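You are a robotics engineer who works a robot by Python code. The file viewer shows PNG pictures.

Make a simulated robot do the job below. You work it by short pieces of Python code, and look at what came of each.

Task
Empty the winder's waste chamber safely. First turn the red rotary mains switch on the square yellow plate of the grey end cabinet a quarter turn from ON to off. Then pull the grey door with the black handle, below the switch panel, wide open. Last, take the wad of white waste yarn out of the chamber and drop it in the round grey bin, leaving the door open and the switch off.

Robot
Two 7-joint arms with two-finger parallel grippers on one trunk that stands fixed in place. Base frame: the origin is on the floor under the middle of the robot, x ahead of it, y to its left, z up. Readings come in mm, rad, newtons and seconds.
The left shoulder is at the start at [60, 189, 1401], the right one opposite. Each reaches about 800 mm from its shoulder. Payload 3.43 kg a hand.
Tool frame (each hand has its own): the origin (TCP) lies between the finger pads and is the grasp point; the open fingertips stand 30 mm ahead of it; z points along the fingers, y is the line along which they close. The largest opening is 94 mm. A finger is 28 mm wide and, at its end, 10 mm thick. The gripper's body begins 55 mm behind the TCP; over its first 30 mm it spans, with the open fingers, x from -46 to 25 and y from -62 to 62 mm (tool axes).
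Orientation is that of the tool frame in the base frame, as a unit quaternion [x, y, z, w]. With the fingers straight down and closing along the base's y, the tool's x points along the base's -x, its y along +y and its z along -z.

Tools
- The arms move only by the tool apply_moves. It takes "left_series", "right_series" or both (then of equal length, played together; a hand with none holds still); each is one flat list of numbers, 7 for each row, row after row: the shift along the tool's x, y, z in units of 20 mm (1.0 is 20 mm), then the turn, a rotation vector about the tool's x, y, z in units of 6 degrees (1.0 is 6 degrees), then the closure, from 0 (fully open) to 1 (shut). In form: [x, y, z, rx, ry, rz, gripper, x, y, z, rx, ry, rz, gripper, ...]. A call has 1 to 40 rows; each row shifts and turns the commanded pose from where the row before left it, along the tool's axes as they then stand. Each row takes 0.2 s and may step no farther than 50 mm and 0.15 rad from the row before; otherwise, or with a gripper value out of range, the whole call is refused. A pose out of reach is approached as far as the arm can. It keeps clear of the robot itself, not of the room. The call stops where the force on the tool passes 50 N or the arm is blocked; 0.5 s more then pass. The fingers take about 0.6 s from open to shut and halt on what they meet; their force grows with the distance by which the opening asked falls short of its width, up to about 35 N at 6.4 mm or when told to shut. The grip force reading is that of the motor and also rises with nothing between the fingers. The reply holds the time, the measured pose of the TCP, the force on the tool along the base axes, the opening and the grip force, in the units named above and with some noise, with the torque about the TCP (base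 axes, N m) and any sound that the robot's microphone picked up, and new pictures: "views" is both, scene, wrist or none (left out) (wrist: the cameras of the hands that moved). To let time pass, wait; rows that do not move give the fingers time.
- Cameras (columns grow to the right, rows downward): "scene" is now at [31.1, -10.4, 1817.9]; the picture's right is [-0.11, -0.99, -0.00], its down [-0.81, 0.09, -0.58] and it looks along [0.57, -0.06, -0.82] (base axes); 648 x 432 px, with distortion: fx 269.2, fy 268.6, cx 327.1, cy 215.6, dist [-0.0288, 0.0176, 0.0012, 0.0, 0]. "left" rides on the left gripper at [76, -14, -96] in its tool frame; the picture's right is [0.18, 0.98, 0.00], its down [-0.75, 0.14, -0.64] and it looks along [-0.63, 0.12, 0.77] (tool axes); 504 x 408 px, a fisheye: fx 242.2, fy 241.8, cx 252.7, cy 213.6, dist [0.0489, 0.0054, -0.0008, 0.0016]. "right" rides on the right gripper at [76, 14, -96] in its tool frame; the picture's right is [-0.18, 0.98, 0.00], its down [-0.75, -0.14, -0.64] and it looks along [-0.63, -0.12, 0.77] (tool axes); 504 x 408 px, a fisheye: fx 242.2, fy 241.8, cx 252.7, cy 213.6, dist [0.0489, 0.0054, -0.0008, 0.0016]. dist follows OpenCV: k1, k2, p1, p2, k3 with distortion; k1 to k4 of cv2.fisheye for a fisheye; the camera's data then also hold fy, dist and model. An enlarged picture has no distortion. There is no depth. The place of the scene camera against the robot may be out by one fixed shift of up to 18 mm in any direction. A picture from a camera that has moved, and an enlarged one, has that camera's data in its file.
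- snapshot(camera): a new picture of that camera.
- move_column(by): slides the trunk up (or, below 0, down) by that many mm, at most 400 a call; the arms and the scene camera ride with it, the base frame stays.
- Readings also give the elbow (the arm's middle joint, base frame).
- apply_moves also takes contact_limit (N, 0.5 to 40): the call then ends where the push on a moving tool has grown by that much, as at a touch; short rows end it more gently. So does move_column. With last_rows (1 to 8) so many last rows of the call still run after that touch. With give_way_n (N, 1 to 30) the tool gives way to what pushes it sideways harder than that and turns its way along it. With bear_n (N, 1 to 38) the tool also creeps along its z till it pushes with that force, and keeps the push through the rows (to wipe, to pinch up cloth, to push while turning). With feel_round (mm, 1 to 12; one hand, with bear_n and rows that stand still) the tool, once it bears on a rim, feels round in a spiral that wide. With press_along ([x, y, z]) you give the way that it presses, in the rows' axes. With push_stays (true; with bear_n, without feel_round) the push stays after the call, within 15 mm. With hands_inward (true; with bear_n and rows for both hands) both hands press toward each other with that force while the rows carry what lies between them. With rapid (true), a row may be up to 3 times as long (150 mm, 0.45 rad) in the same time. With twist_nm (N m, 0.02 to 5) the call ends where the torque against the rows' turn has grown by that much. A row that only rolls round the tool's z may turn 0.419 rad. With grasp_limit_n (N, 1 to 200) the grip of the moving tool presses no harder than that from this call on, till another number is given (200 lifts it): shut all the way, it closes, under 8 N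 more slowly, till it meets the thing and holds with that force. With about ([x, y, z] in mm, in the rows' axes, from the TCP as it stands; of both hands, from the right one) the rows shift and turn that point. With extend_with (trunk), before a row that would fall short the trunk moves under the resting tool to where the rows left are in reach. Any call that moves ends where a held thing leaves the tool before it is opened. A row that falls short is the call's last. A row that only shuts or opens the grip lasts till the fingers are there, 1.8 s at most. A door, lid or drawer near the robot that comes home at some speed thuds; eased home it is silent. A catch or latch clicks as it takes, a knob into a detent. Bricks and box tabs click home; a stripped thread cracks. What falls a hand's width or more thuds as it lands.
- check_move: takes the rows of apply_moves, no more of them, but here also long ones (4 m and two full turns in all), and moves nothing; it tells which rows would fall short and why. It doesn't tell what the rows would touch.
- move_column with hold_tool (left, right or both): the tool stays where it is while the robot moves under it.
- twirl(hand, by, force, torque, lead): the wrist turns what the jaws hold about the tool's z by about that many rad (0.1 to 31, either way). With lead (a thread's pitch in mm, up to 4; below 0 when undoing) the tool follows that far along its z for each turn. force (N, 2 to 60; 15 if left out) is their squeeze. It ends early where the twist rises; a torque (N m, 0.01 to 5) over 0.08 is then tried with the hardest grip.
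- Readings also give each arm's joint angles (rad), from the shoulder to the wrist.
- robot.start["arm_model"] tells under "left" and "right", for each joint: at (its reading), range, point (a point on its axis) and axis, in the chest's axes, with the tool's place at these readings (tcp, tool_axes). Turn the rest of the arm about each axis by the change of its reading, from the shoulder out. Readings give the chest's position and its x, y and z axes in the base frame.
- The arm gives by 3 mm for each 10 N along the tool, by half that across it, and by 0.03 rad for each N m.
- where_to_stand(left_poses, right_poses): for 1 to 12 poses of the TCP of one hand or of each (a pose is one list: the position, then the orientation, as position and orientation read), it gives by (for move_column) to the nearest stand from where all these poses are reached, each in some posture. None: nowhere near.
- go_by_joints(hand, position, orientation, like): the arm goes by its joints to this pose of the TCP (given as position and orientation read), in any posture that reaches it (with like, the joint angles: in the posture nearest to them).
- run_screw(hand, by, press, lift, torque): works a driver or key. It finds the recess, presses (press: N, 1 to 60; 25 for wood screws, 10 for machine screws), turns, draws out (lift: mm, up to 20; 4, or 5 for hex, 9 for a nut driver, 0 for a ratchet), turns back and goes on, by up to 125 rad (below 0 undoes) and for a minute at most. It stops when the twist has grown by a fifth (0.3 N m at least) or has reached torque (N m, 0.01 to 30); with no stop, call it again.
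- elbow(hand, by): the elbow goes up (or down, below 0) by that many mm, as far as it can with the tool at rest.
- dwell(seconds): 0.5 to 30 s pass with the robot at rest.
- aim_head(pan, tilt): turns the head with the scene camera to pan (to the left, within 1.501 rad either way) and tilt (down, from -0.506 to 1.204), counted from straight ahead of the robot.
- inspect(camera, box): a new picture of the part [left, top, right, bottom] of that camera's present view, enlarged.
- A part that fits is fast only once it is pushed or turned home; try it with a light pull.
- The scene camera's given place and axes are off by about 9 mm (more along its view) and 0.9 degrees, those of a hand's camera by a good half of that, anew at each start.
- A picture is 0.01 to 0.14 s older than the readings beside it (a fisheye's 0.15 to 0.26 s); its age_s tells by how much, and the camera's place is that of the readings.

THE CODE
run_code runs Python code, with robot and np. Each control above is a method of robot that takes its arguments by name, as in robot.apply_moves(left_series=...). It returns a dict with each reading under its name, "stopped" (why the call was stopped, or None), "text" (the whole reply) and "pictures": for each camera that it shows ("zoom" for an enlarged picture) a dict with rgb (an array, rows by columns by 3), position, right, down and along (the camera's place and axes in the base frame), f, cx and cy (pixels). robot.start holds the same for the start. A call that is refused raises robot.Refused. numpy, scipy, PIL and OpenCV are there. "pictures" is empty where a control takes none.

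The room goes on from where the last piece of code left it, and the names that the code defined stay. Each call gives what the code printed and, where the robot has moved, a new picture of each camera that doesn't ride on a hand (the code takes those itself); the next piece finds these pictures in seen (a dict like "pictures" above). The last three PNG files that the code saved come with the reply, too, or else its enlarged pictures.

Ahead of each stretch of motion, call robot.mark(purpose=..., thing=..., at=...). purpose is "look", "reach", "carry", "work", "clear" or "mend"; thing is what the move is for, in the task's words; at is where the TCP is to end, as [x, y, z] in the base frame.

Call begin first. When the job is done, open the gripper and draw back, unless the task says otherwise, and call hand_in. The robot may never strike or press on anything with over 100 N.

Request:
begin()

```text
The code runs in /workdir/runs/start0.
t: 0.0
left_position: [333.5, 105.7, 1384.5]
left_orientation: [-0.001, 1.0, 0.0, 0.0]
left_ft_force: [0.3, 0.3, -0.1]
left_moment: [-0.01, 0.03, 0.02]
left_gripper_width: 94.2
left_grip_force: 0.1
left_joint angles: [-0.297, 0.082, -0.103, 2.206, 0.0, 0.955, 0.297]
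left_elbow: [102.8, 176.9, 1719.8]
right_position: [359.0, -205.6, 1358.6]
right_orientation: [0.0, 1.0, 0.0, 0.0]
right_ft_force: [-0.7, 0.4, -0.2]
right_moment: [-0.01, -0.03, 0.0]
right_gripper_width: 94.0
right_grip_force: 0.0
right_joint angles: [0.056, 0.086, 0.042, 2.138, 0.0, 0.874, -0.056]
right_elbow: [128.0, -191.2, 1711.9]
trunk travel left (down, up): [-973.0, 17.0]
chest position: [0.7, 0.4, 1401.2]
chest axes: [[1.0, 0.0002, -0.0008], [-0.0002, 1.0, 0.0002], [0.0008, -0.0002, 1.0]]
head pan, tilt: [-0.112, 0.955]
at 0 s; pictures: scene
```

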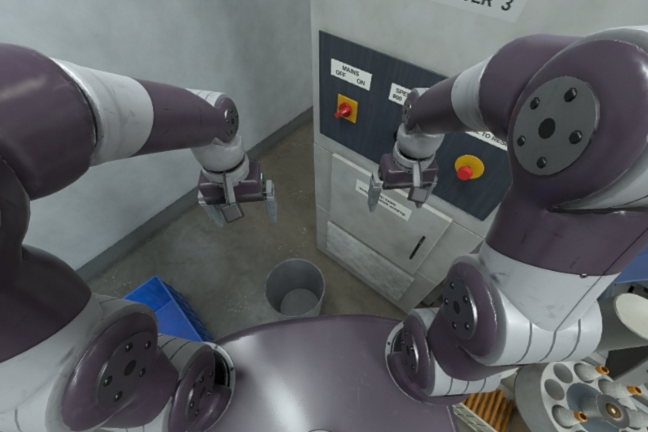

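```python
from PIL import Image
import cv2, json
print(robot.start.keys())
print(robot.start['arm_model'])
s=robot.start['pictures']['scene']
print({k:v for k,v in s.items() if k!='rgb'})
Image.fromarray(s['rgb']).resize((1296,864),Image.LANCZOS).save('s0.png')
r=robot.inspect(camera='scene',box=[310,50,400,140]); z1=r['pictures']['zoom']; print({k:v for k,v in z1.items() if k!='rgb'}, z1['rgb'].shape)
Image.fromarray(z1['rgb']).save('z1.png')
r=robot.inspect(camera='scene',box=[310,140,490,320]); z2=r['pictures']['zoom']
Image.fromarray(z2['rgb']).save('z2.png')
```

```text
dict_keys(['stopped', 'text', 't', 'left_position', 'left_orientation', 'left_ft_force', 'left_moment', 'left_gripper_width', 'left_grip_force', 'left_joint angles', 'left_elbow', 'right_position', 'right_orientation', 'right_ft_force', 'right_moment', 'right_gripper_width', 'right_grip_force', 'right_joint angles', 'right_elbow', 'trunk travel left (down, up)', 'chest position', 'chest axes', 'head pan, tilt', 'pictures', 'arm_model'])
{'left': {'at': [-0.29583, 0.08273, -0.10315, 2.20679, 0.0, 0.95522, 0.29601], 'range': [[-2.25147, 2.25147], [-0.31416, 2.70526], [-0.45379, 1.65806], [0.03491, 2.56563], [-2.86234, 2.86234], [-2.00713, 0.95993], [-3.00197, 3.00197]], 'point': [[58.9, 189.1, -99.6], [58.9, 189.1, 0.4], [71.3, 185.4, 158.6], [101.2, 176.2, 318.1], [188.0, 149.8, 296.5], [331.7, 106.0, 190.4], [331.8, 105.9, 120.4]], 'axis': [[-0.0008, 0.0002, 1.0], [0.2916, 0.9565, 0.0], [0.2916, 0.9565, 0.0], [0.2916, 0.9565, 0.0], [-0.7814, 0.2382, 0.5767], [0.2916, 0.9565, 0.0], [-0.0008, 0.0003, 1.0]], 'slides': [False, False, False, False, False, False, False], 'tcp': [331.9, 105.9, -14.6], 'tool_axes': [[-1.0, -0.0002, -0.0008], [-0.0002, 1.0, -0.0003], [0.0008, -0.0003, -1.0]]}, 'right': {'at':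 [0.0562, 0.08622, 0.04259, 2.13803, -0.00017, 0.87458, -0.0562], 'range': [[-2.25147, 2.25147], [-0.31416, 2.70526], [-0.45379, 1.65806], [0.03491, 2.56563], [-2.86234, 2.86234], [-2.00713, 0.95993], [-3.00197, 3.00197]], 'point': [[58.9, -188.5, -99.5], [58.9, -188.5, 0.5], [72.4, -189.2, 158.7], [126.9, -192.3, 311.7], [215.5, -197.3, 282.9], [356.5, -205.2, 165.1], [356.6, -205.3, 95.1]], 'axis': [[0.0008, -0.0002, -1.0], [0.0562, 0.9984, -0.0002], [0.0562, 0.9984, -0.0002], [0.0562, 0.9984, -0.0002], [0.7667, -0.0433, -0.6405], [0.056, 0.9984, -0.0003], [0.0009, -0.0004, -1.0]], 'slides': [False, False, False, False, False, False, False], 'tcp': [356.7, -205.3, -39.9], 'tool_axes': [[-1.0, -0.0001, -0.0009], [-0.0001, 1.0, -0.0004], [0.0009, -0.0004, -1.0]]}}
{'position': array([  31.1,  -10.4, 1817.9]), 'right': array([-1.108e-01, -9.938e-01, -1.000e-04]), 'down': array([-0.8113,  0.0905, -0.5776]), 'along': array([ 0.574 , -0.0639, -0.8163]), 'f': 269.2, 'cx': 327.1, 'cy': 215.6, 'fy': 268.6, 'dist': array([-0.0288,  0.0176,  0.0012,  0.    ,  0.    ]), 'model': 'radial', 'age_s': 0.036}
{'position': array([  31.1,  -10.4, 1817.9]), 'right': array([-1.108e-01, -9.938e-01, -1.000e-04]), 'down': array([-0.8113,  0.0905, -0.5776]), 'along': array([ 0.574 , -0.0639, -0.8163]), 'f': 1277.8, 'cx': 190.0, 'cy': 797.0, 'age_s': 0.036} (436, 648, 3)
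at 0 s; pictures: s0.png, z1.png, z2.png
```

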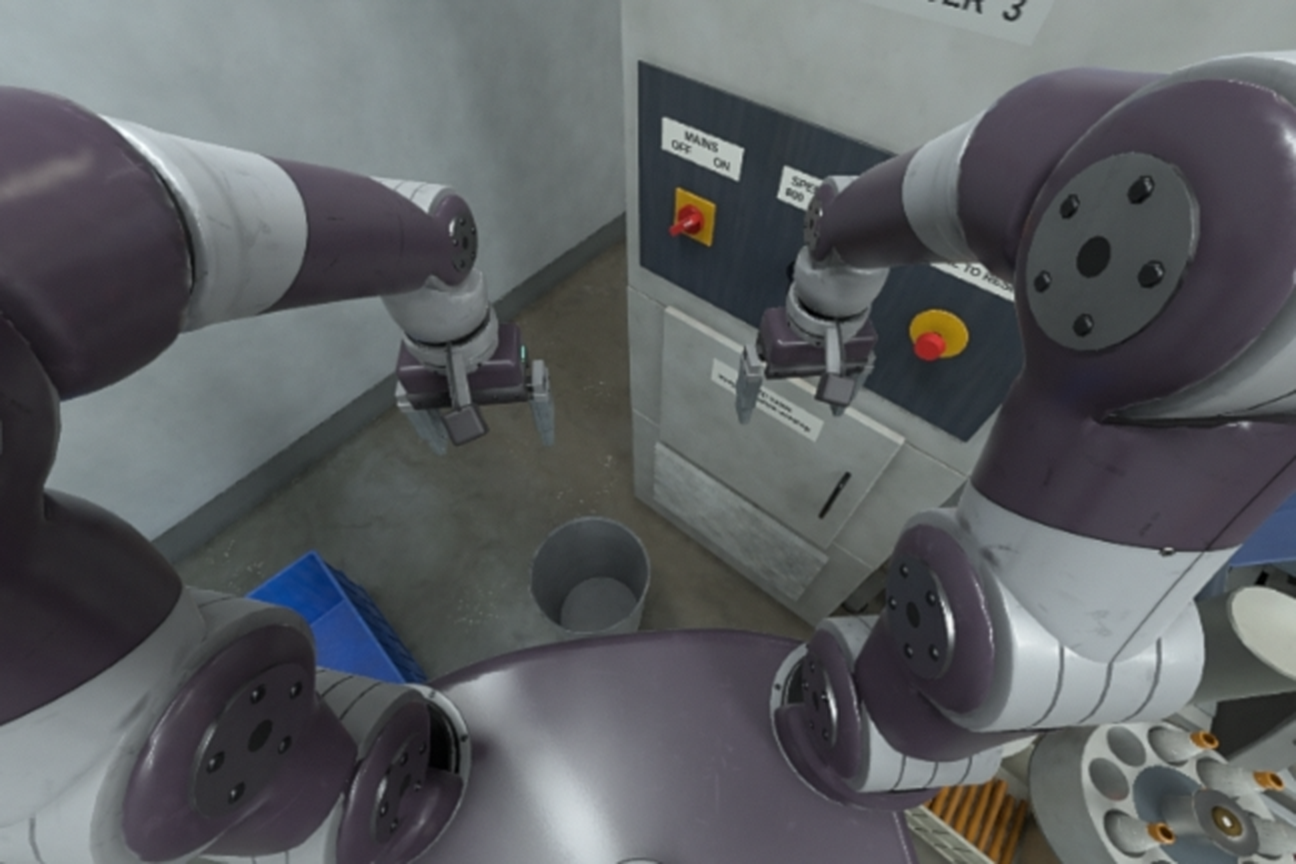

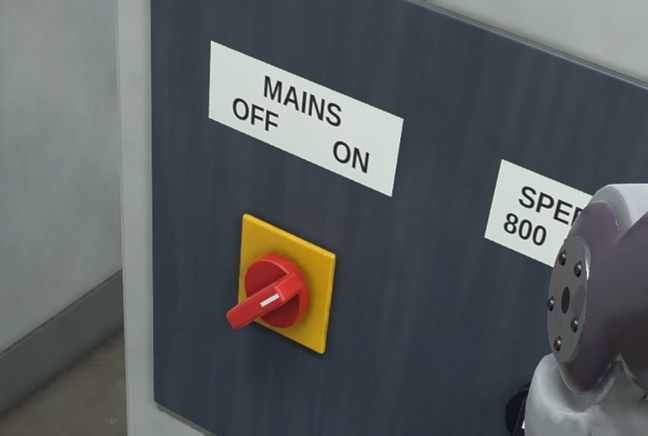

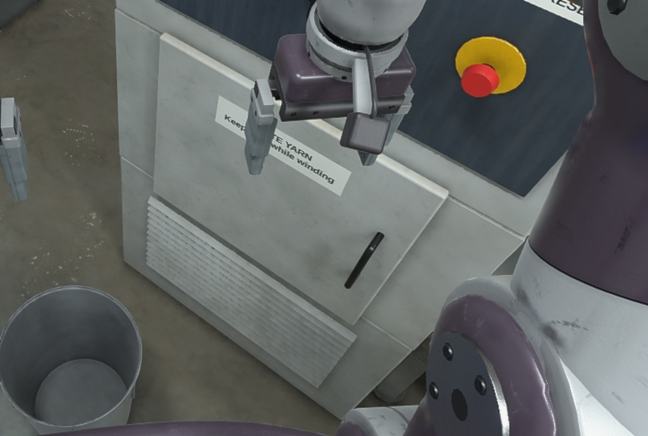

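```python
from scipy.spatial.transform import Rotation as Rot
np.set_printoptions(precision=3,suppress=True)
def ray(p,u,v):
    K=np.array([[p['f'],0,p['cx']],[0,p.get('fy',p['f']),p['cy']],[0,0,1.]])
    pt=np.array([[[u,v]]],float)
    if 'dist' in p and p.get('model')=='radial':
        x,y=cv2.undistortPoints(pt,K,np.array(p['dist'],float))[0,0]
    elif 'dist' in p:
        x,y=cv2.fisheye.undistortPoints(pt,K,np.array(p['dist'],float))[0,0]
    else:
        x=(u-p['cx'])/p['f']; y=(v-p['cy'])/p['f']
    d=x*np.array(p['right'])+y*np.array(p['down'])+np.array(p['along'])
    return np.array(p['position'],float), d/np.linalg.norm(d)
def proj(p,P):
    P=np.atleast_2d(np.array(P,float))-p['position']
    c=np.stack([P@p['right'],P@p['down'],P@p['along']],1)
    K=np.array([[p['f'],0,p['cx']],[0,p.get('fy',p['f']),p['cy']],[0,0,1.]])
    if 'dist' in p and p.get('model')=='radial':
        return cv2.projectPoints(c,np.zeros(3),np.zeros(3),K,np.array(p['dist'],float))[0][:,0]
    elif 'dist' in p:
        return cv2.fisheye.projectPoints(c[None],np.zeros(3),np.zeros(3),K,np.array(p['dist'],float))[0][0]
    return np.stack([c[:,0]/c[:,2]*p['f']+p['cx'],c[:,1]/c[:,2]*p['f']+p['cy']],1)
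def onplane(p,u,v,P0,n):
    o,d=ray(p,u,v); n=np.array(n,float); t=(np.array(P0,float)-o)@n/(d@n); return o+t*d
def onz(p,u,v,z): return onplane(p,u,v,[0,0,z],[0,0,1])
def tri(rs):
    A=np.zeros((3,3));b=np.zeros(3)
    for o,d in rs:
        M=np.eye(3)-np.outer(d,d);A+=M;b+=M@o
    P=np.linalg.solve(A,b)
    return P,[float(np.linalg.norm(np.cross(P-o,d))) for o,d in rs]
def save(p,name,k=1):
    im=Image.fromarray(p['rgb'])
    if k!=1: im=im.resize((int(im.width*k),int(im.height*k)),Image.LANCZOS)
    im.save(name)
L0=robot.snapshot(camera='left')['pictures']['left']; R0=robot.snapshot(camera='right')['pictures']['right']
print({k:v for k,v in L0.items() if k!='rgb'})
print({k:v for k,v in R0.items() if k!='rgb'})
save(L0,'l0.png',2);save(R0,'r0.png',2)
z3=robot.inspect(camera='scene',box=[328,90,368,130])['pictures']['zoom']; save(z3,'z3.png',1.5)
print(onz(z2,125,261,0),onz(z2,338,419,0))
```

```text
{'position': array([ 257.1,   91.3, 1479.5]), 'right': array([-0.184,  0.983,  0.001]), 'down': array([0.755, 0.141, 0.641]), 'along': array([ 0.63 ,  0.118, -0.768]), 'f': 242.2, 'cx': 252.7, 'cy': 213.6, 'fy': 241.8, 'dist': array([ 0.049,  0.005, -0.001,  0.002]), 'model': 'fisheye', 'age_s': 0.181}
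{'position': array([ 281.7, -191.6, 1455.2]), 'right': array([0.184, 0.983, 0.001]), 'down': array([ 0.754, -0.142,  0.641]), 'along': array([ 0.63 , -0.117, -0.767]), 'f': 242.2, 'cx': 252.7, 'cy': 213.6, 'fy': 241.8, 'dist': array([ 0.049,  0.005, -0.001,  0.002]), 'model': 'fisheye', 'age_s': 0.228}
[1017.377  -48.746   -0.   ] [ 464.983 -585.075    0.   ]
at 0 s; pictures: l0.png, r0.png, z3.png
```

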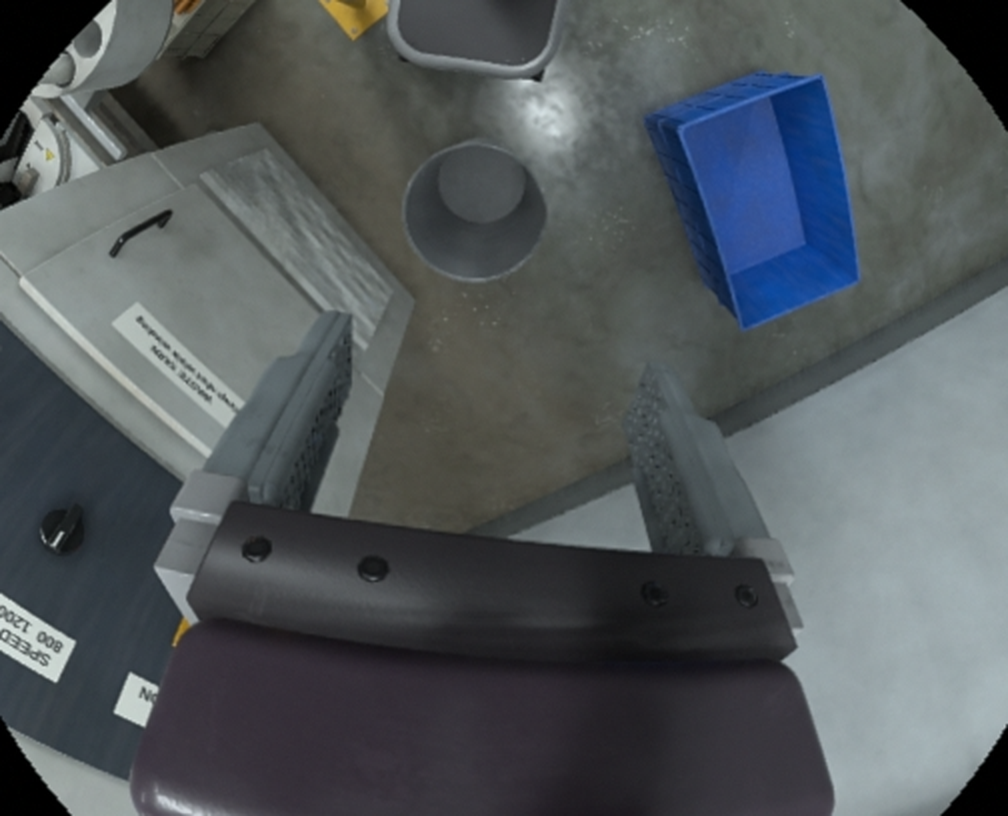

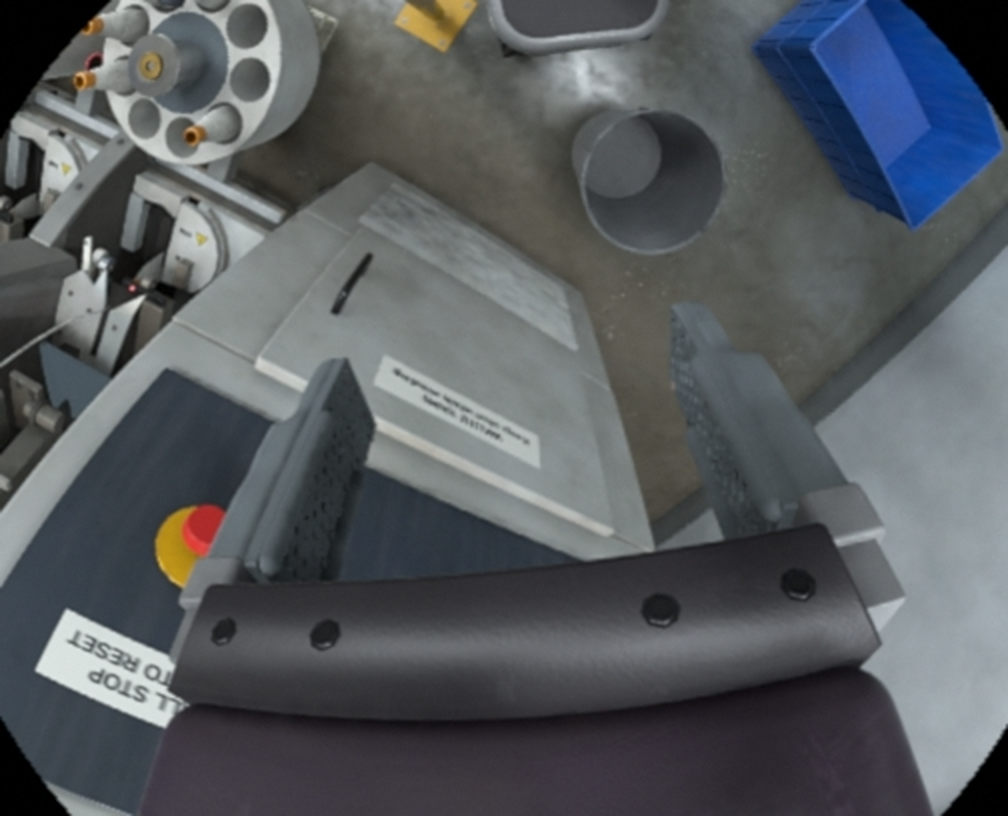

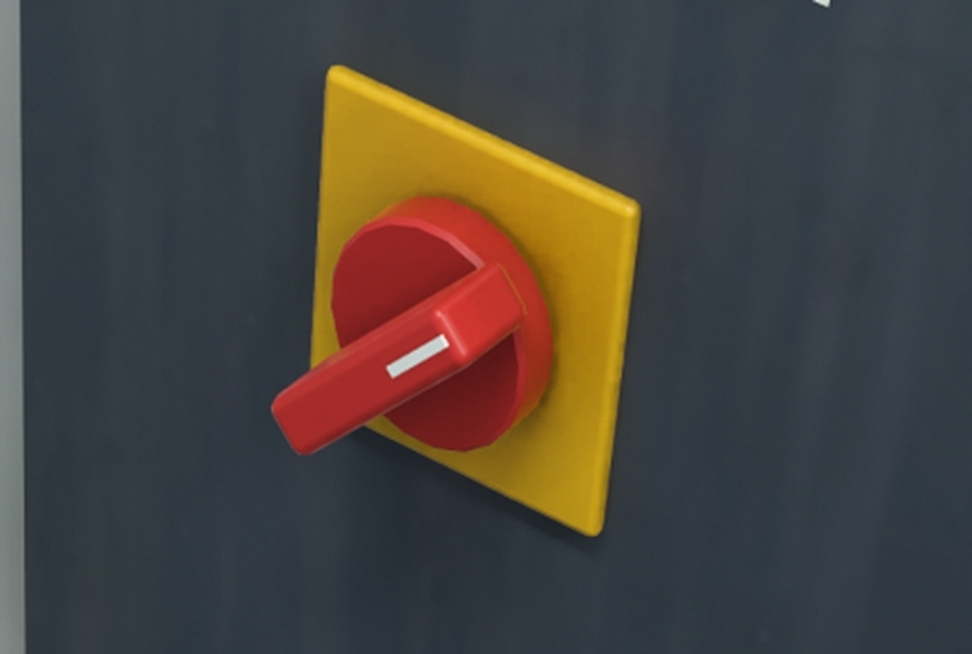

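```python
zl=robot.inspect(camera='left',box=[0,50,220,230])['pictures']['zoom']; save(zl,'zl.png',2)
zr=robot.inspect(camera='right',box=[100,70,340,290])['pictures']['zoom']; save(zr,'zr.png',2)
save(z2,'z2.png',2)
print(zl['rgb'].shape,zr['rgb'].shape)
```

```text
(504, 504, 3) (504, 504, 3)
at 0 s; pictures: zl.png, zr.png, z2.png
```

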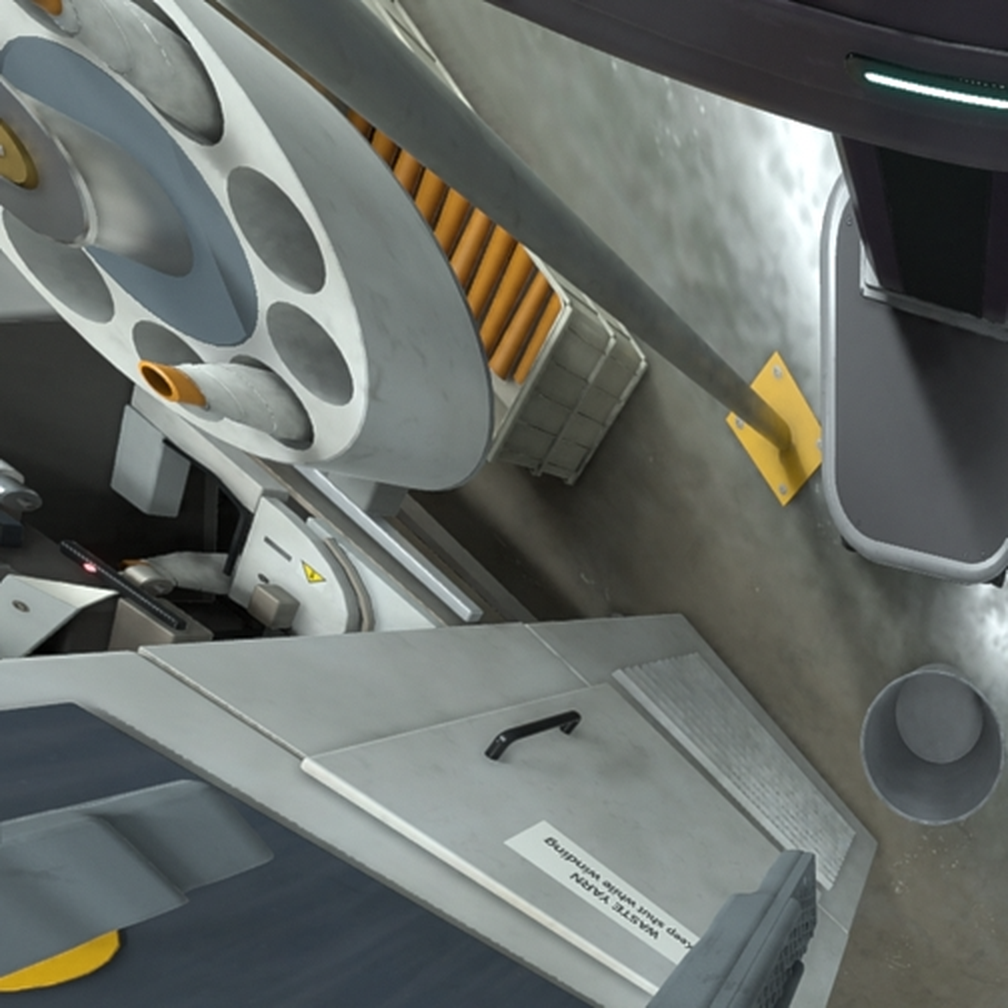

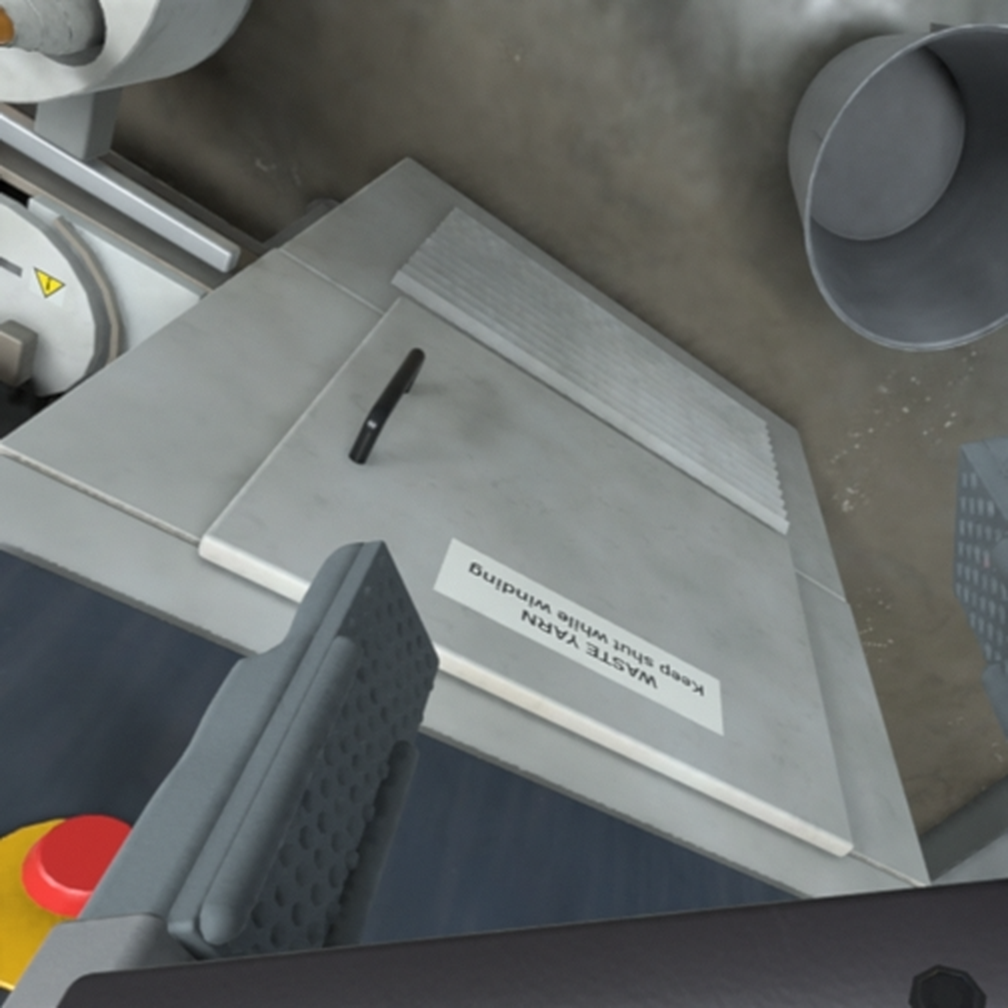

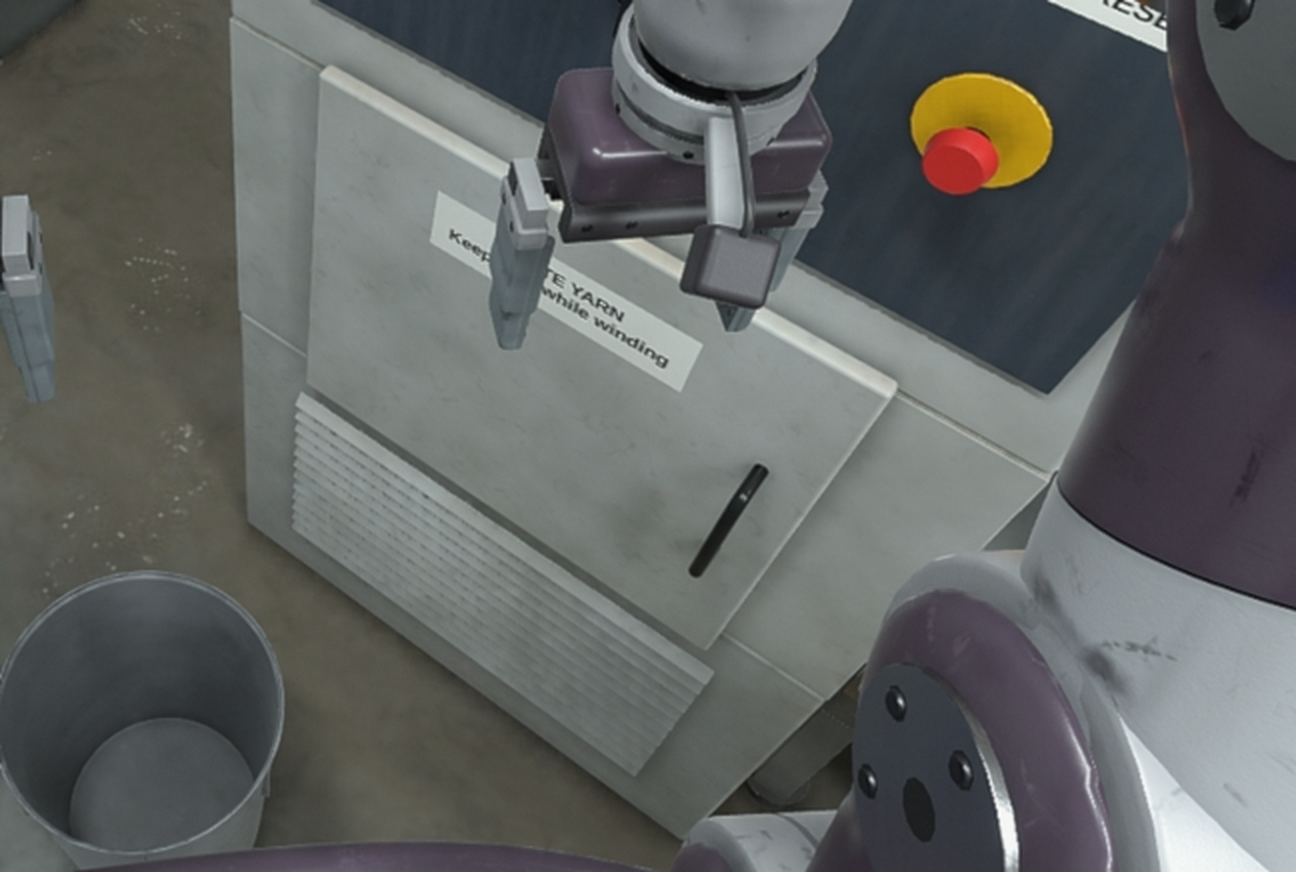

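```python
def rk(p,u,v,k=2): return ray(p,(u+.5)/k-.5,(v+.5)/k-.5)
F={
'doorTR':[(z2,889,398),(zl,301,764),(zr,202,541)],
'doorTL':[(z2,321,77),(zr,853,846)],
'doorBR':[(z2,705,649),(zr,401,297)],
'doorBL':[(z2,307,383),(zr,789,542)],
'labTR':[(z2,702,345),(zl,505,842),(zr,434,589)],
'labBR':[(z2,679,392),(zl,544,821),(zr,453,539)],
'labTL':[(z2,439,191),(zr,723,735)],
'labBL':[(z2,430,241),(zr,719,678)],
'floorL':[(z2,249,521),(zl,877,844),(zr,797,429)],
'floorR':[(z2,680,839),(zl,682,615),(zr,408,157)],
'seamR':[(z2,1049,478),(zl,140,650),(zr,0,446)],
'seamL':[(z2,232,18),(zr,926,882)],
'seam2R':[(z2,823,699),(zl,525,624),(zr,280,249)],
'seam2L':[(z2,240,311),(zr,849,603)],
'hTopFoot':[(z2,761,469),(zl,493,755),(zr,358,458)],
'hTopKnee':[(z2,745,495),(zl,502,739),(zr,371,426)],
'hBotKnee':[(z2,696,571),(zl,575,717),(zr,417,355)],
}
P={}
for k,v in F.items():
    P[k],e=tri([rk(*a) for a in v]); print(k,P[k].round(0),np.round(e,1))
    if len(v)==3: print('    hands only',tri([rk(*a) for a in v[1:]]))
```

```text
doorTR [ 493. -498. 1038.] [ 9.9  4.3 12.4]
    hands only (array([ 500.282, -522.315, 1014.007]), [6.317499816700415, 6.317499816700372])
doorTL [ 959. -134.  961.] [10.9 10.9]
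doorBR [ 441. -428.  749.] [8.8 8.8]
doorBL [ 890. -128.  530.] [19.6 19.6]
labTR [ 590. -406.  977.] [15.8  4.7 12.5]
    hands only (array([ 593.635, -419.767,  956.558]), [3.5876679902350155, 3.5876679902350563])
labBR [ 586. -401.  918.] [15.3  4.2 13.5]
    hands only (array([ 591.223, -416.767,  893.174]), [4.592568426476715, 4.592568426476555])
labTL [ 874. -243.  877.] [12.8 12.8]
labBL [ 851. -238.  822.] [16.6 16.6]
floorL [919. -61. 143.] [27.2  2.2 25.9]
    hands only (array([933.674, -70.273,  87.677]), [11.261508088388815, 11.261508088389016])
floorR [ 417. -547.  162.] [12.3  8.8 20.9]
    hands only (array([ 423.95 , -589.206,   64.586]), [11.90071921864269, 11.900719218642674])
seamR [ 424. -593. 1020.] [11.1  6.2 11.4]
    hands only (array([ 427.025, -620.214,  993.327]), [6.013876489362063, 6.01387648936203])
seamL [1085.  -56.  930.] [15.4 15.4]
seam2R [ 419. -567.  621.] [ 9.3  7.4 14.2]
    hands only (array([ 423.655, -600.001,  566.507]), [7.774131948322152, 7.774131948322191])
seam2L [1022.  -54.  509.] [20.7 20.7]
hTopFoot [ 522. -458.  889.] [14.4  6.  13.4]
    hands only (array([ 528.341, -479.674,  855.227]), [5.0455218716239685, 5.045521871623866])
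hTopKnee [ 499. -436.  892.] [13.9  6.2 13.3]
    hands only (array([ 504.628, -458.112,  856.797]), [4.876250429603291, 4.876250429603467])
hBotKnee [ 492. -425.  774.] [12.   5.8 15.3]
    hands only (array([ 498.539, -446.656,  734.368]), [7.715519222827132, 7.715519222827208])
at 0 s; pictures: none, as the robot has not moved
```

```python
for z in (z2,zl,zr): print({k:v for k,v in z.items() if k!='rgb'})
print(rk(zl,877,844)[1],rk(L0,415,300)[1])
print(rk(zr,408,157)[1],rk(R0,372,162)[1])
print(rk(z2,249,521)[1],rk(s,636,497)[1])
za=robot.inspect(camera='scene',box=[190,160,290,235])['pictures']['zoom']; 
zb=robot.inspect(camera='scene',box=[355,150,445,220])['pictures']['zoom']
def toolpts(r,h,pts):
    return np.array(r[h+'_position'])+Rot.from_quat(r[h+'_orientation']).apply(pts)
tips=np.array([[sx*14,sy*y,30] for sx in(-1,1) for sy in (-1,1) for y in (47,57)],float)
def draw(p,pts,name,k=2,col=(255,0,0)):
    im=np.array(Image.fromarray(p['rgb']).resize((int(p['rgb'].shape[1]*k),int(p['rgb'].shape[0]*k)),Image.LANCZOS))
    for u,v in proj(p,pts):
        if abs(u)<1e4 and abs(v)<1e4: cv2.circle(im,(int(round((u+.5)*k-.5)),int(round((v+.5)*k-.5))),3,col,1)
    Image.fromarray(im).save(name)
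draw(za,toolpts(robot.start,'left',tips),'za.png')
draw(zb,toolpts(robot.start,'right',tips),'zb.png')
draw(R0,toolpts(robot.start,'right',tips),'r0.png')
```

```text
{'position': array([  31.1,  -10.4, 1817.9]), 'right': array([-0.111, -0.994, -0.   ]), 'down': array([-0.811,  0.09 , -0.578]), 'along': array([ 0.574, -0.064, -0.816]), 'f': 645.0, 'cx': 147.3, 'cy': 183.6, 'age_s': 0.036}
{'position': array([ 257.1,   91.3, 1479.5]), 'right': array([-0.184,  0.983,  0.001]), 'down': array([0.755, 0.141, 0.641]), 'along': array([ 0.63 ,  0.118, -0.768]), 'f': 224.6, 'cx': 481.5, 'cy': 481.5, 'age_s': 0.181}
{'position': array([ 281.7, -191.6, 1455.2]), 'right': array([0.184, 0.983, 0.001]), 'down': array([ 0.754, -0.142,  0.641]), 'along': array([ 0.63 , -0.117, -0.767]), 'f': 412.3, 'cx': 331.4, 'cy': 332.0, 'age_s': 0.228}
[ 0.441 -0.103 -0.891] [ 0.436 -0.104 -0.894]
[ 0.09  -0.275 -0.957] [ 0.089 -0.275 -0.957]
[ 0.478 -0.017 -0.878] [ 0.475 -0.018 -0.88 ]
at 0 s; pictures: za.png, zb.png, r0.png
```

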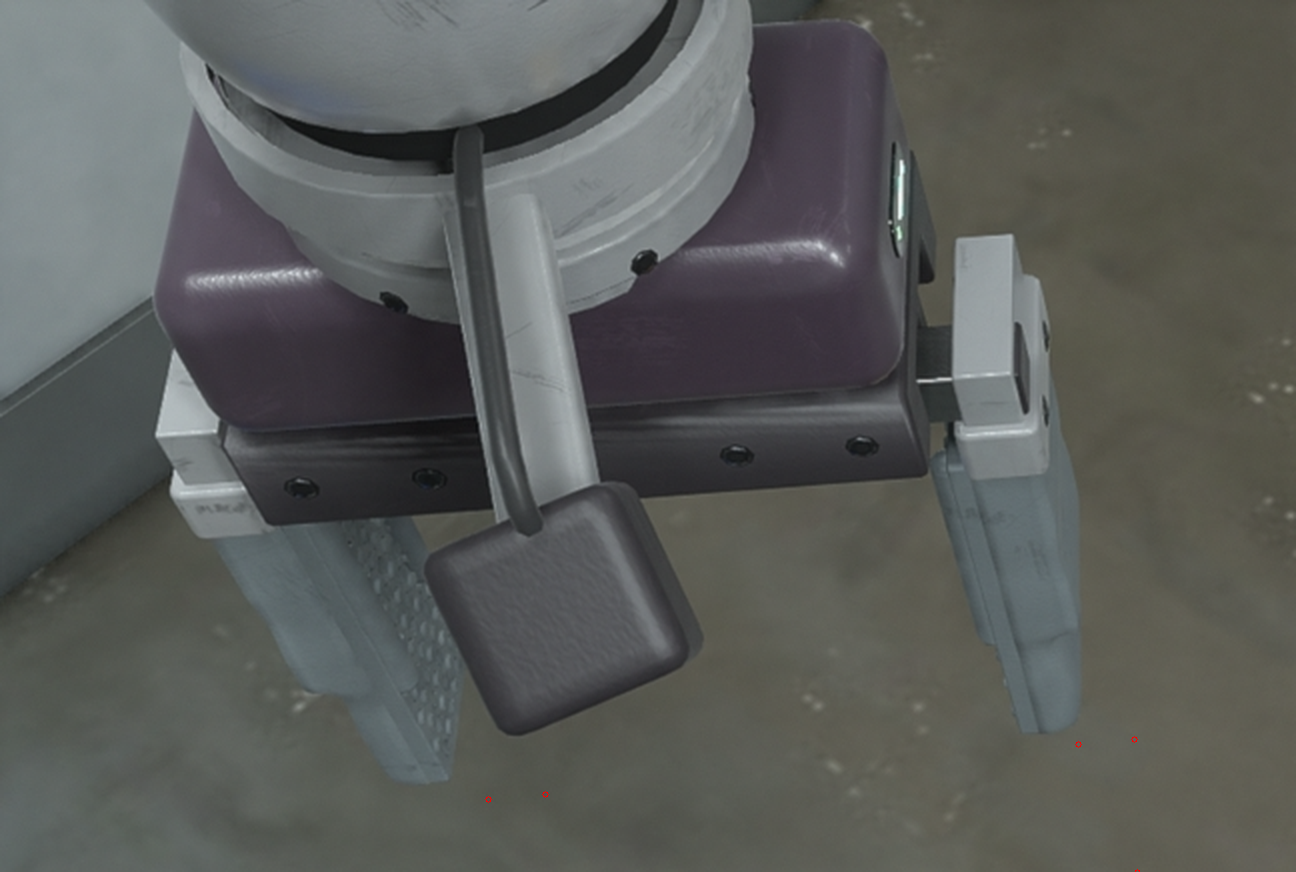

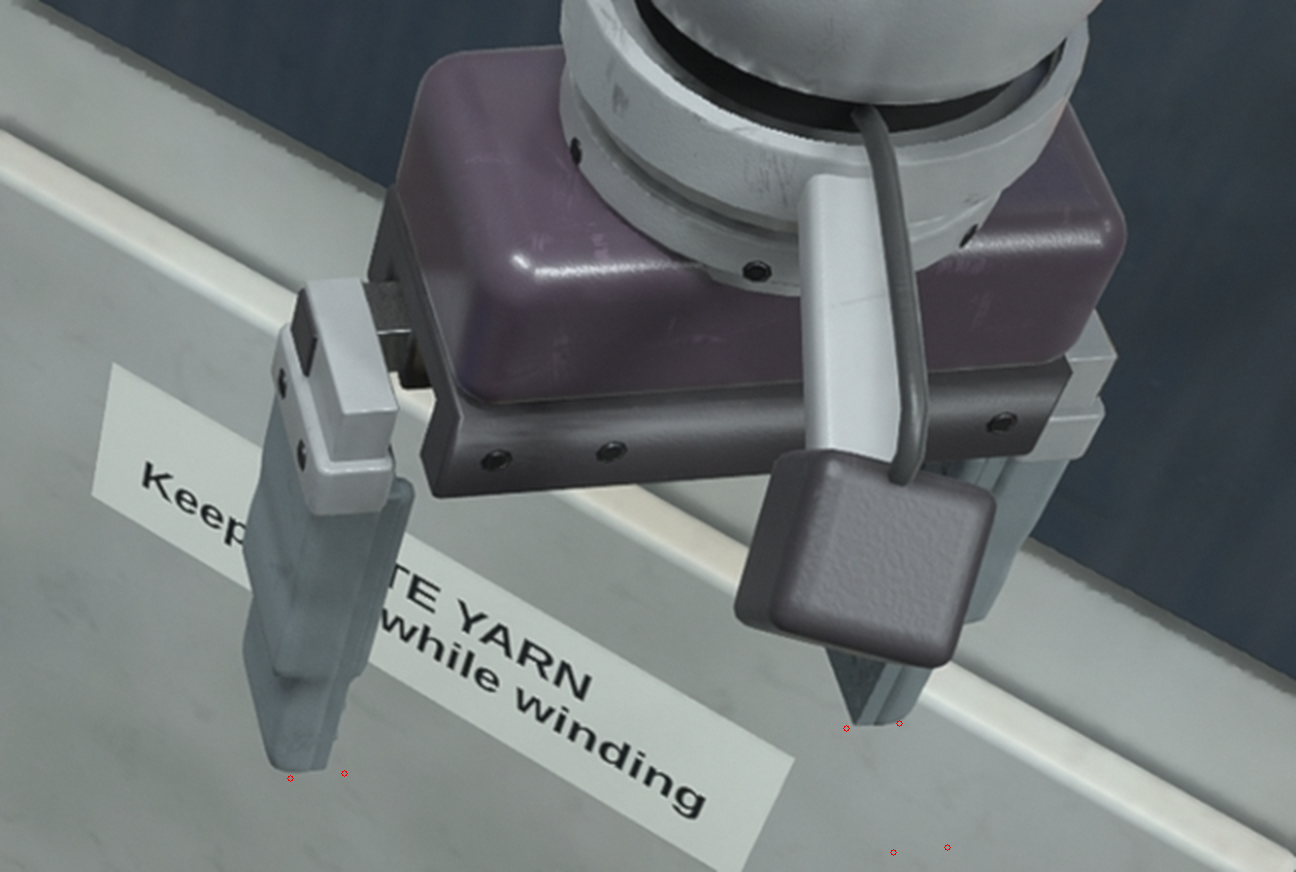

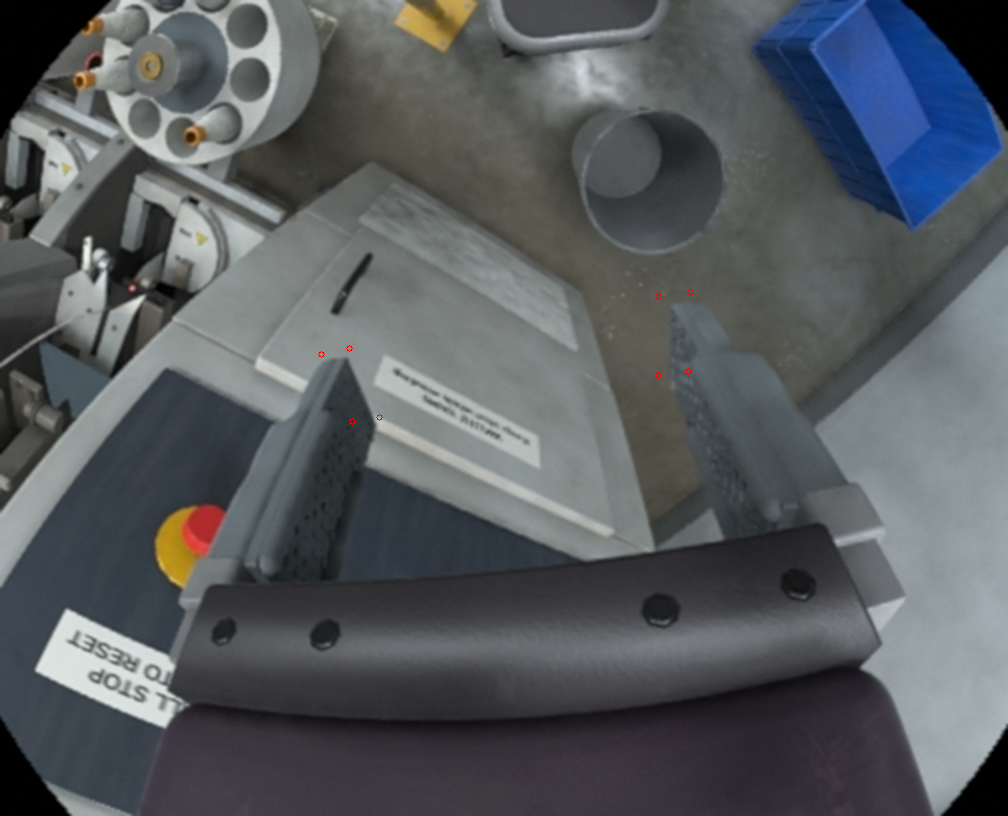

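```python
from scipy.optimize import least_squares
st=robot.start
def cid(p):
    q=p['position']
    return 0 if q[2]>1700 else (1 if q[1]>0 else 2)
toolobs={ # name:(hand,[obs])
 ('left','s1',1):[(za,301,488),(L0,747,595)],('left','s2',1):[(za,429,478),(L0,655,594)],
 ('left','s2',-1):[(za,736,454),(L0,373,569)],('left','s1',-1):[(za,861,446),(L0,256,549)],
 ('right','s1',1):[(zb,496,460),(R0,797,584)],('right','s2',1):[(zb,611,451),(R0,660,610)],
 ('right','s2',-1):[(R0,325,635)],('right','s1',-1):[(zb,1002,422),(R0,223,631)],
 ('left','t',1):[(za,449,780),(L0,645,365)],('left','t',-1):[(za,1023,733),(L0,352,313)],
 ('right','t',1):[(zb,327,768),(R0,672,304)],('right','t',-1):[(zb,857,725),(R0,345,359)]}
init=dict(yaw=np.radians(43),D=690,dT=18,aL=600,aR=-100,dL=500,dR=0,dzT=1000,dzB=600,lL=400,lR=100,lT=950,lB=890,fz=50,sz=1000,s2z=600,ha=50,hn=50,hT=860,hB=730,
  sx=23,sz_=-62,y1=45,y2=25,tx=12,tz=29)
names=list(init)
def frame(m):
    a=np.array([np.cos(m['yaw']),np.sin(m['yaw']),0]); n=np.array([-a[1],a[0],0]); return a,n
def model(m):
    a,n=frame(m); W=lambda A,N,Z: a*A+n*(N-m['D'])+np.array([0,0,Z]); t=m['dT']
    return {'doorTR':W(m['dR'],t,m['dzT']),'doorTL':W(m['dL'],t,m['dzT']),'doorBR':W(m['dR'],t,m['dzB']),'doorBL':W(m['dL'],t,m['dzB']),
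    'labTR':W(m['lR'],t,m['lT']),'labBR':W(m['lR'],t,m['lB']),'labTL':W(m['lL'],t,m['lT']),'labBL':W(m['lL'],t,m['lB']),
    'floorL':W(m['aL'],0,m['fz']),'floorR':W(m['aR'],0,m['fz']),'seamR':W(m['aR'],0,m['sz']),'seamL':W(m['aL'],0,m['sz']),
    'seam2R':W(m['aR'],0,m['s2z']),'seam2L':W(m['aL'],0,m['s2z']),'hTopFoot':W(m['ha'],t,m['hT']),'hTopKnee':W(m['ha'],m['hn'],m['hT']),'hBotKnee':W(m['ha'],m['hn'],m['hB'])}
def cray(x,ob):
    o,d=rk(*ob); c=x[6*cid(ob[0]):][:6]
    return o+c[:3],Rot.from_rotvec(c[3:]).apply(d)
def ang(x,ob,Pt):
    o,d=cray(x,ob); v=Pt-o; return np.cross(d,v/np.linalg.norm(v))
def res(x,verbose=False):
    m=dict(zip(names,x[18:])); M=model(m); out=[]
    for k,v in F.items():
        for ob in v:
            e=ang(x,ob,M[k])/0.0015; out+=list(e)
            if verbose: print(k,cid(ob[0]),round(np.linalg.norm(e),1),end='; ')
    for (h,nm,sg),v in toolobs.items():
        q={'s1':[m['sx'],sg*m['y1'],m['sz_']],'s2':[m['sx'],sg*m['y2'],m['sz_']],'t':[m['tx'],sg*47,m['tz']]}[nm]
        Pt=toolpts(st,h,q)
        for ob in v:
            e=ang(x,ob,Pt)/(0.002 if cid(ob[0])==0 else 0.005); out+=list(e)
            if verbose: print(h,nm,sg,cid(ob[0]),round(np.linalg.norm(e),1),end='; ')
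    out+=list(x[:3]/12)+list(x[3:6]/0.012)+list(x[6:9]/3)+list(x[9:12]/0.007)+list(x[12:15]/3)+list(x[15:18]/0.007)
    out+=[(m['tz']-30)/1,(m['tx']-13)/2]
    return np.array(out)
sol=least_squares(res,np.r_[np.zeros(18),list(init.values())],loss='soft_l1',x_scale='jac')
x=sol.x; res(x,True); print(); print(x[:18].reshape(3,6))
sd=np.sqrt(np.diag(np.linalg.inv(sol.jac.T@sol.jac)))
m=dict(zip(names,x[18:])); print({k:(round(v,3),round(e,3)) for (k,v),e in zip(m.items(),sd[18:])})
for k,v in model(m).items(): print(k,v.round(0))
```

```text
doorTR 0 2.0; doorTR 1 3.7; doorTR 2 1.7; doorTL 0 2.4; doorTL 2 1.4; doorBR 0 0.2; doorBR 2 0.3; doorBL 0 0.9; doorBL 2 1.0; labTR 0 0.3; labTR 1 1.3; labTR 2 0.4; labBR 0 0.3; labBR 1 0.0; labBR 2 0.9; labTL 0 0.4; labTL 2 0.9; labBL 0 0.4; labBL 2 1.0; floorL 0 1.3; floorL 1 0.9; floorL 2 0.5; floorR 0 0.7; floorR 1 0.8; floorR 2 0.1; seamR 0 0.7; seamR 1 0.9; seamR 2 1.0; seamL 0 0.6; seamL 2 3.6; seam2R 0 0.4; seam2R 1 1.0; seam2R 2 1.2; seam2L 0 0.8; seam2L 2 2.4; hTopFoot 0 0.8; hTopFoot 1 1.3; hTopFoot 2 0.9; hTopKnee 0 0.7; hTopKnee 1 1.2; hTopKnee 2 0.9; hBotKnee 0 0.2; hBotKnee 1 1.6; hBotKnee 2 1.5; left s1 1 0 0.1; left s1 1 1 0.4; left s2 1 0 0.2; left s2 1 1 0.1; left s2 -1 0 0.3; left s2 -1 1 0.2; left s1 -1 0 0.2; left s1 -1 1 0.1; right s1 1 0 0.0; right s1 1 2 0.3; right s2 1 0 0.1; right s2 1 2 0.2; right s2 -1 2 0.3; right s1 -1 0 0.3; right s1 -1 2 0.2; left t 1 0 0.1; left t 1 1 2.0; left t -1 0 1.4; left t -1 1 0.6; right t 1 0 0.9; right t 1 2 0.8; right t -1 0 0.5; right t -1 2 0.9; 
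[[ -5.619  -0.656 -16.894  -0.017   0.018   0.002]
 [ -5.326   0.567   5.462   0.004   0.011   0.002]
 [  2.092  -0.901  -7.67   -0.005  -0.002   0.   ]]
{'yaw': (np.float64(0.788), np.float64(0.003)), 'D': (np.float64(737.592), np.float64(4.34)), 'dT': (np.float64(24.959), np.float64(3.11)), 'aL': (np.float64(634.252), np.float64(4.98)), 'aR': (np.float64(-140.167), np.float64(3.389)), 'dL': (np.float64(510.956), np.float64(3.865)), 'dR': (np.float64(-19.149), np.float64(2.668)), 'dzT': (np.float64(1016.531), np.float64(3.714)), 'dzB': (np.float64(530.44), np.float64(6.849)), 'lL': (np.float64(378.377), np.float64(3.138)), 'lR': (np.float64(117.985), np.float64(2.38)), 'lT': (np.float64(956.953), np.float64(3.959)), 'lB': (np.float64(887.494), np.float64(4.325)), 'fz': (np.float64(-12.346), np.float64(12.389)), 'sz': (np.float64(991.556), np.float64(4.559)), 's2z': (np.float64(536.132), np.float64(8.096)), 'ha': (np.float64(28.018), np.float64(2.509)), 'hn': (np.float64(56.707), np.float64(3.347)), 'hT': (np.float64(851.426), np.float64(4.634)), 'hB': (np.float64(706.209), np.float64(6.315)), 'sx': (np.float64(21.786), np.float64(1.97)), 'sz_': (np.float64(-61.882), np.float64(1.515)), 'y1': (np.float64(39.328), np.float64(0.428)), 'y2': (np.float64(21.571), np.float64(0.281)), 'tx': (np.float64(12.443), np.float64(1.827)), 'tz': (np.float64(29.913), np.float64(0.996))}
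doorTR [ 492. -516. 1017.]
doorTL [ 866. -141. 1017.]
doorBR [ 492. -516.  530.]
doorBL [ 866. -141.  530.]
labTR [ 588. -419.  957.]
labBR [ 588. -419.  887.]
labTL [ 772. -235.  957.]
labBL [ 772. -235.  887.]
floorL [970. -71. -12.]
floorR [ 424. -620.  -12.]
seamR [ 424. -620.  992.]
seamL [970. -71. 992.]
seam2R [ 424. -620.  536.]
seam2L [970. -71. 536.]
hTopFoot [ 525. -483.  851.]
hTopKnee [ 502. -461.  851.]
hBotKnee [ 502. -461.  706.]
at 0 s; pictures: none, as the robot has not moved
```

```python
def res2(x): return np.r_[res(x),x[18+names.index('fz')]/2]
sol=least_squares(res2,x,loss='soft_l1',x_scale='jac'); x=sol.x; m=dict(zip(names,x[18:])); print({k:round(float(v),3) for k,v in m.items()}); print(x[:18].reshape(3,6))
av,nv=frame(m); up=np.array([0,0,1.])
def W(A,N,Z): return av*A+nv*(N-m['D'])+up*Z
def C(P): P=np.array(P,float); return np.array([P@av,P@nv+m['D'],P[2]])
# camera corrections, kept in each camera's own axes
def axes(p): return np.stack([p['right'],p['down'],p['along']],1)
corr={}
for nm,p,i in (('scene',s,0),('left',L0,1),('right',R0,2)):
    A=axes(p); corr[nm]=(A.T@x[6*i:6*i+3],A.T@x[6*i+3:6*i+6])
def fix(p,nm):
    q=dict(p); A=axes(p); t,r=corr[nm]
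    q['position']=p['position']+A@t; B=A@Rot.from_rotvec(r).as_matrix()
    q['right'],q['down'],q['along']=B.T; return q
def oncab(p,u,v,N,k=1): return C(onplane(p,(u+.5)/k-.5,(v+.5)/k-.5,W(0,N,0),nv))
z3f=fix(z3,'scene')
for uv in [(327,72),(633,212),(596,538)]: print('plate',oncab(z3f,*uv,10,1.5))
for N in (15,20,25,30): print('disc',N,oncab(z3f,425,335,N,1.5))
for N in (35,40,45,50): print('bar',N,[oncab(z3f,*uv,N,1.5).round(1) for uv in [(436,311),(464,362),(300,456),(271,406)]])
z2f=fix(z2,'scene'); print('estop',oncab(z2f,981,130,6,2)); print('panel BR',oncab(z2f,1047,394,5,2))
print('speed',oncab(fix(L0,'left'),60,532,10,2))
# bin
rim={'s':(z2f,[(150,572),(284,700),(0,700),(130,852),(240,610),(50,600),(255,790),(45,825)]),
'l':(fix(L0,'left'),[(403,210),(547,212),(475,281),(475,143),(425,261),(526,261)]),
'r':(fix(R0,'right'),[(581,178),(724,182),(655,253),(650,110),(603,232),(704,230)])}
def rr(q):
    return [np.linalg.norm(onz(p,(u+.5)/2-.5,(v+.5)/2-.5,q[2])[:2]-q[:2])-q[3] for p,l in rim.values() for u,v in l]
b=least_squares(rr,[500,100,350,150]); print('bin',b.x,np.round(b.fun))
```

```text
{'yaw': 0.787, 'D': 734.324, 'dT': 23.22, 'aL': 630.778, 'aR': -138.379, 'dL': 509.688, 'dR': -18.584, 'dzT': 1018.585, 'dzB': 534.41, 'lL': 377.544, 'lR': 118.027, 'lT': 959.258, 'lB': 890.115, 'fz': -0.308, 'sz': 995.481, 's2z': 543.343, 'ha': 28.385, 'hn': 54.88, 'hT': 854.212, 'hB': 709.585, 'sx': 21.849, 'sz_': -62.079, 'y1': 39.338, 'y2': 21.579, 'tx': 12.409, 'tz': 29.839}
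[[ -5.729  -0.476 -17.185  -0.017   0.018   0.002]
 [ -5.428   0.645   5.656   0.003   0.011   0.001]
 [  1.99   -0.906  -7.462  -0.005  -0.002   0.   ]]
plate [ 507.907   10.    1283.582]
plate [ 429.157   10.    1283.949]
plate [ 428.486   10.    1205.824]
disc 15 [ 474.439   15.    1238.427]
disc 20 [ 471.093   20.    1242.48 ]
disc 25 [ 467.747   25.    1246.533]
disc 30 [ 464.401   30.    1250.586]
bar 35 [array([ 458.8,   35. , 1261.3]), array([ 450.7,   35. , 1252.8]), array([ 491.6,   35. , 1211.2]), array([ 500.2,   35. , 1220. ])]
bar 40 [array([ 455.5,   40. , 1265.3]), array([ 447.4,   40. , 1256.9]), array([ 488. ,   40. , 1215.6]), array([ 496.5,   40. , 1224.3])]
bar 45 [array([ 452.1,   45. , 1269.3]), array([ 444.2,   45. , 1260.9]), array([ 484.4,   45. , 1220. ]), array([ 492.9,   45. , 1228.6])]
bar 50 [array([ 448.8,   50. , 1273.3]), array([ 440.9,   50. , 1265. ]), array([ 480.9,   50. , 1224.4]), array([ 489.2,   50. , 1232.9])]
estop [  27.108    6.    1245.523]
panel BR [ -99.89     5.    1075.628]
speed [ 245.949   10.    1242.926]
bin [535.933  79.963 409.003 158.71 ] [ 3.  1. -4. -2. -2.  9. -0. -1. -1.  3. -2.  4. -3. -0.  3. -3.  0. -1.
 -3. -1.]
at 0 s; pictures: none, as the robot has not moved
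```

```python
def unit(v): v=np.array(v,float); return v/np.linalg.norm(v)
def Rzy(z,y):
    z=unit(z); y=unit(y-(y@z)*z); return Rot.from_matrix(np.stack([np.cross(y,z),y,z],1))
def zdir(az,pitch=0):
    az,pitch=np.radians([az,pitch]); return np.array([np.cos(az)*np.cos(pitch),np.sin(az)*np.cos(pitch),-np.sin(pitch)])
def Raz(az,pitch=0,roll=0):
    a=np.radians(az); return Rzy(zdir(az,pitch),np.array([-np.sin(a),np.cos(a),0]))*Rot.from_rotvec([0,0,np.radians(roll)])
az0=np.degrees(np.arctan2(-nv[1],-nv[0])); print(az0)
for tilt in (0,6,9,12,14,16,18,20):
    ps=[]
    for roll in (45,0,-45):
        R=Raz(az0+tilt,0,roll); p=W(468.3,31,1245)-R.apply([0,0,30]); ps.append(list(p)+list(R.as_quat()))
    r=robot.where_to_stand(right_poses=ps); print(tilt,r['text'])
zp=robot.inspect(camera='scene',box=[520,250,648,400])['pictures']['zoom']; save(zp,'zp.png',1.5)
zh=robot.inspect(camera='left',box=[45,95,100,140])['pictures']['zoom']; save(zh,'zh.png',2)
zq=robot.inspect(camera='right',box=[20,0,260,110])['pictures']['zoom']; save(zq,'zq.png',2)
print('pole foot',onz(fix(zl,'left'),780/2,435/2,0))
```

```text
-44.8862125425143
0 by: None
6 by: None
9 by: None
12 by: None
14 by: None
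16 by: None
18 by: None
20 by: None
pole foot [  57.979 -340.921    0.   ]
at 0 s; pictures: scene, zp.png, zh.png, zq.png
```

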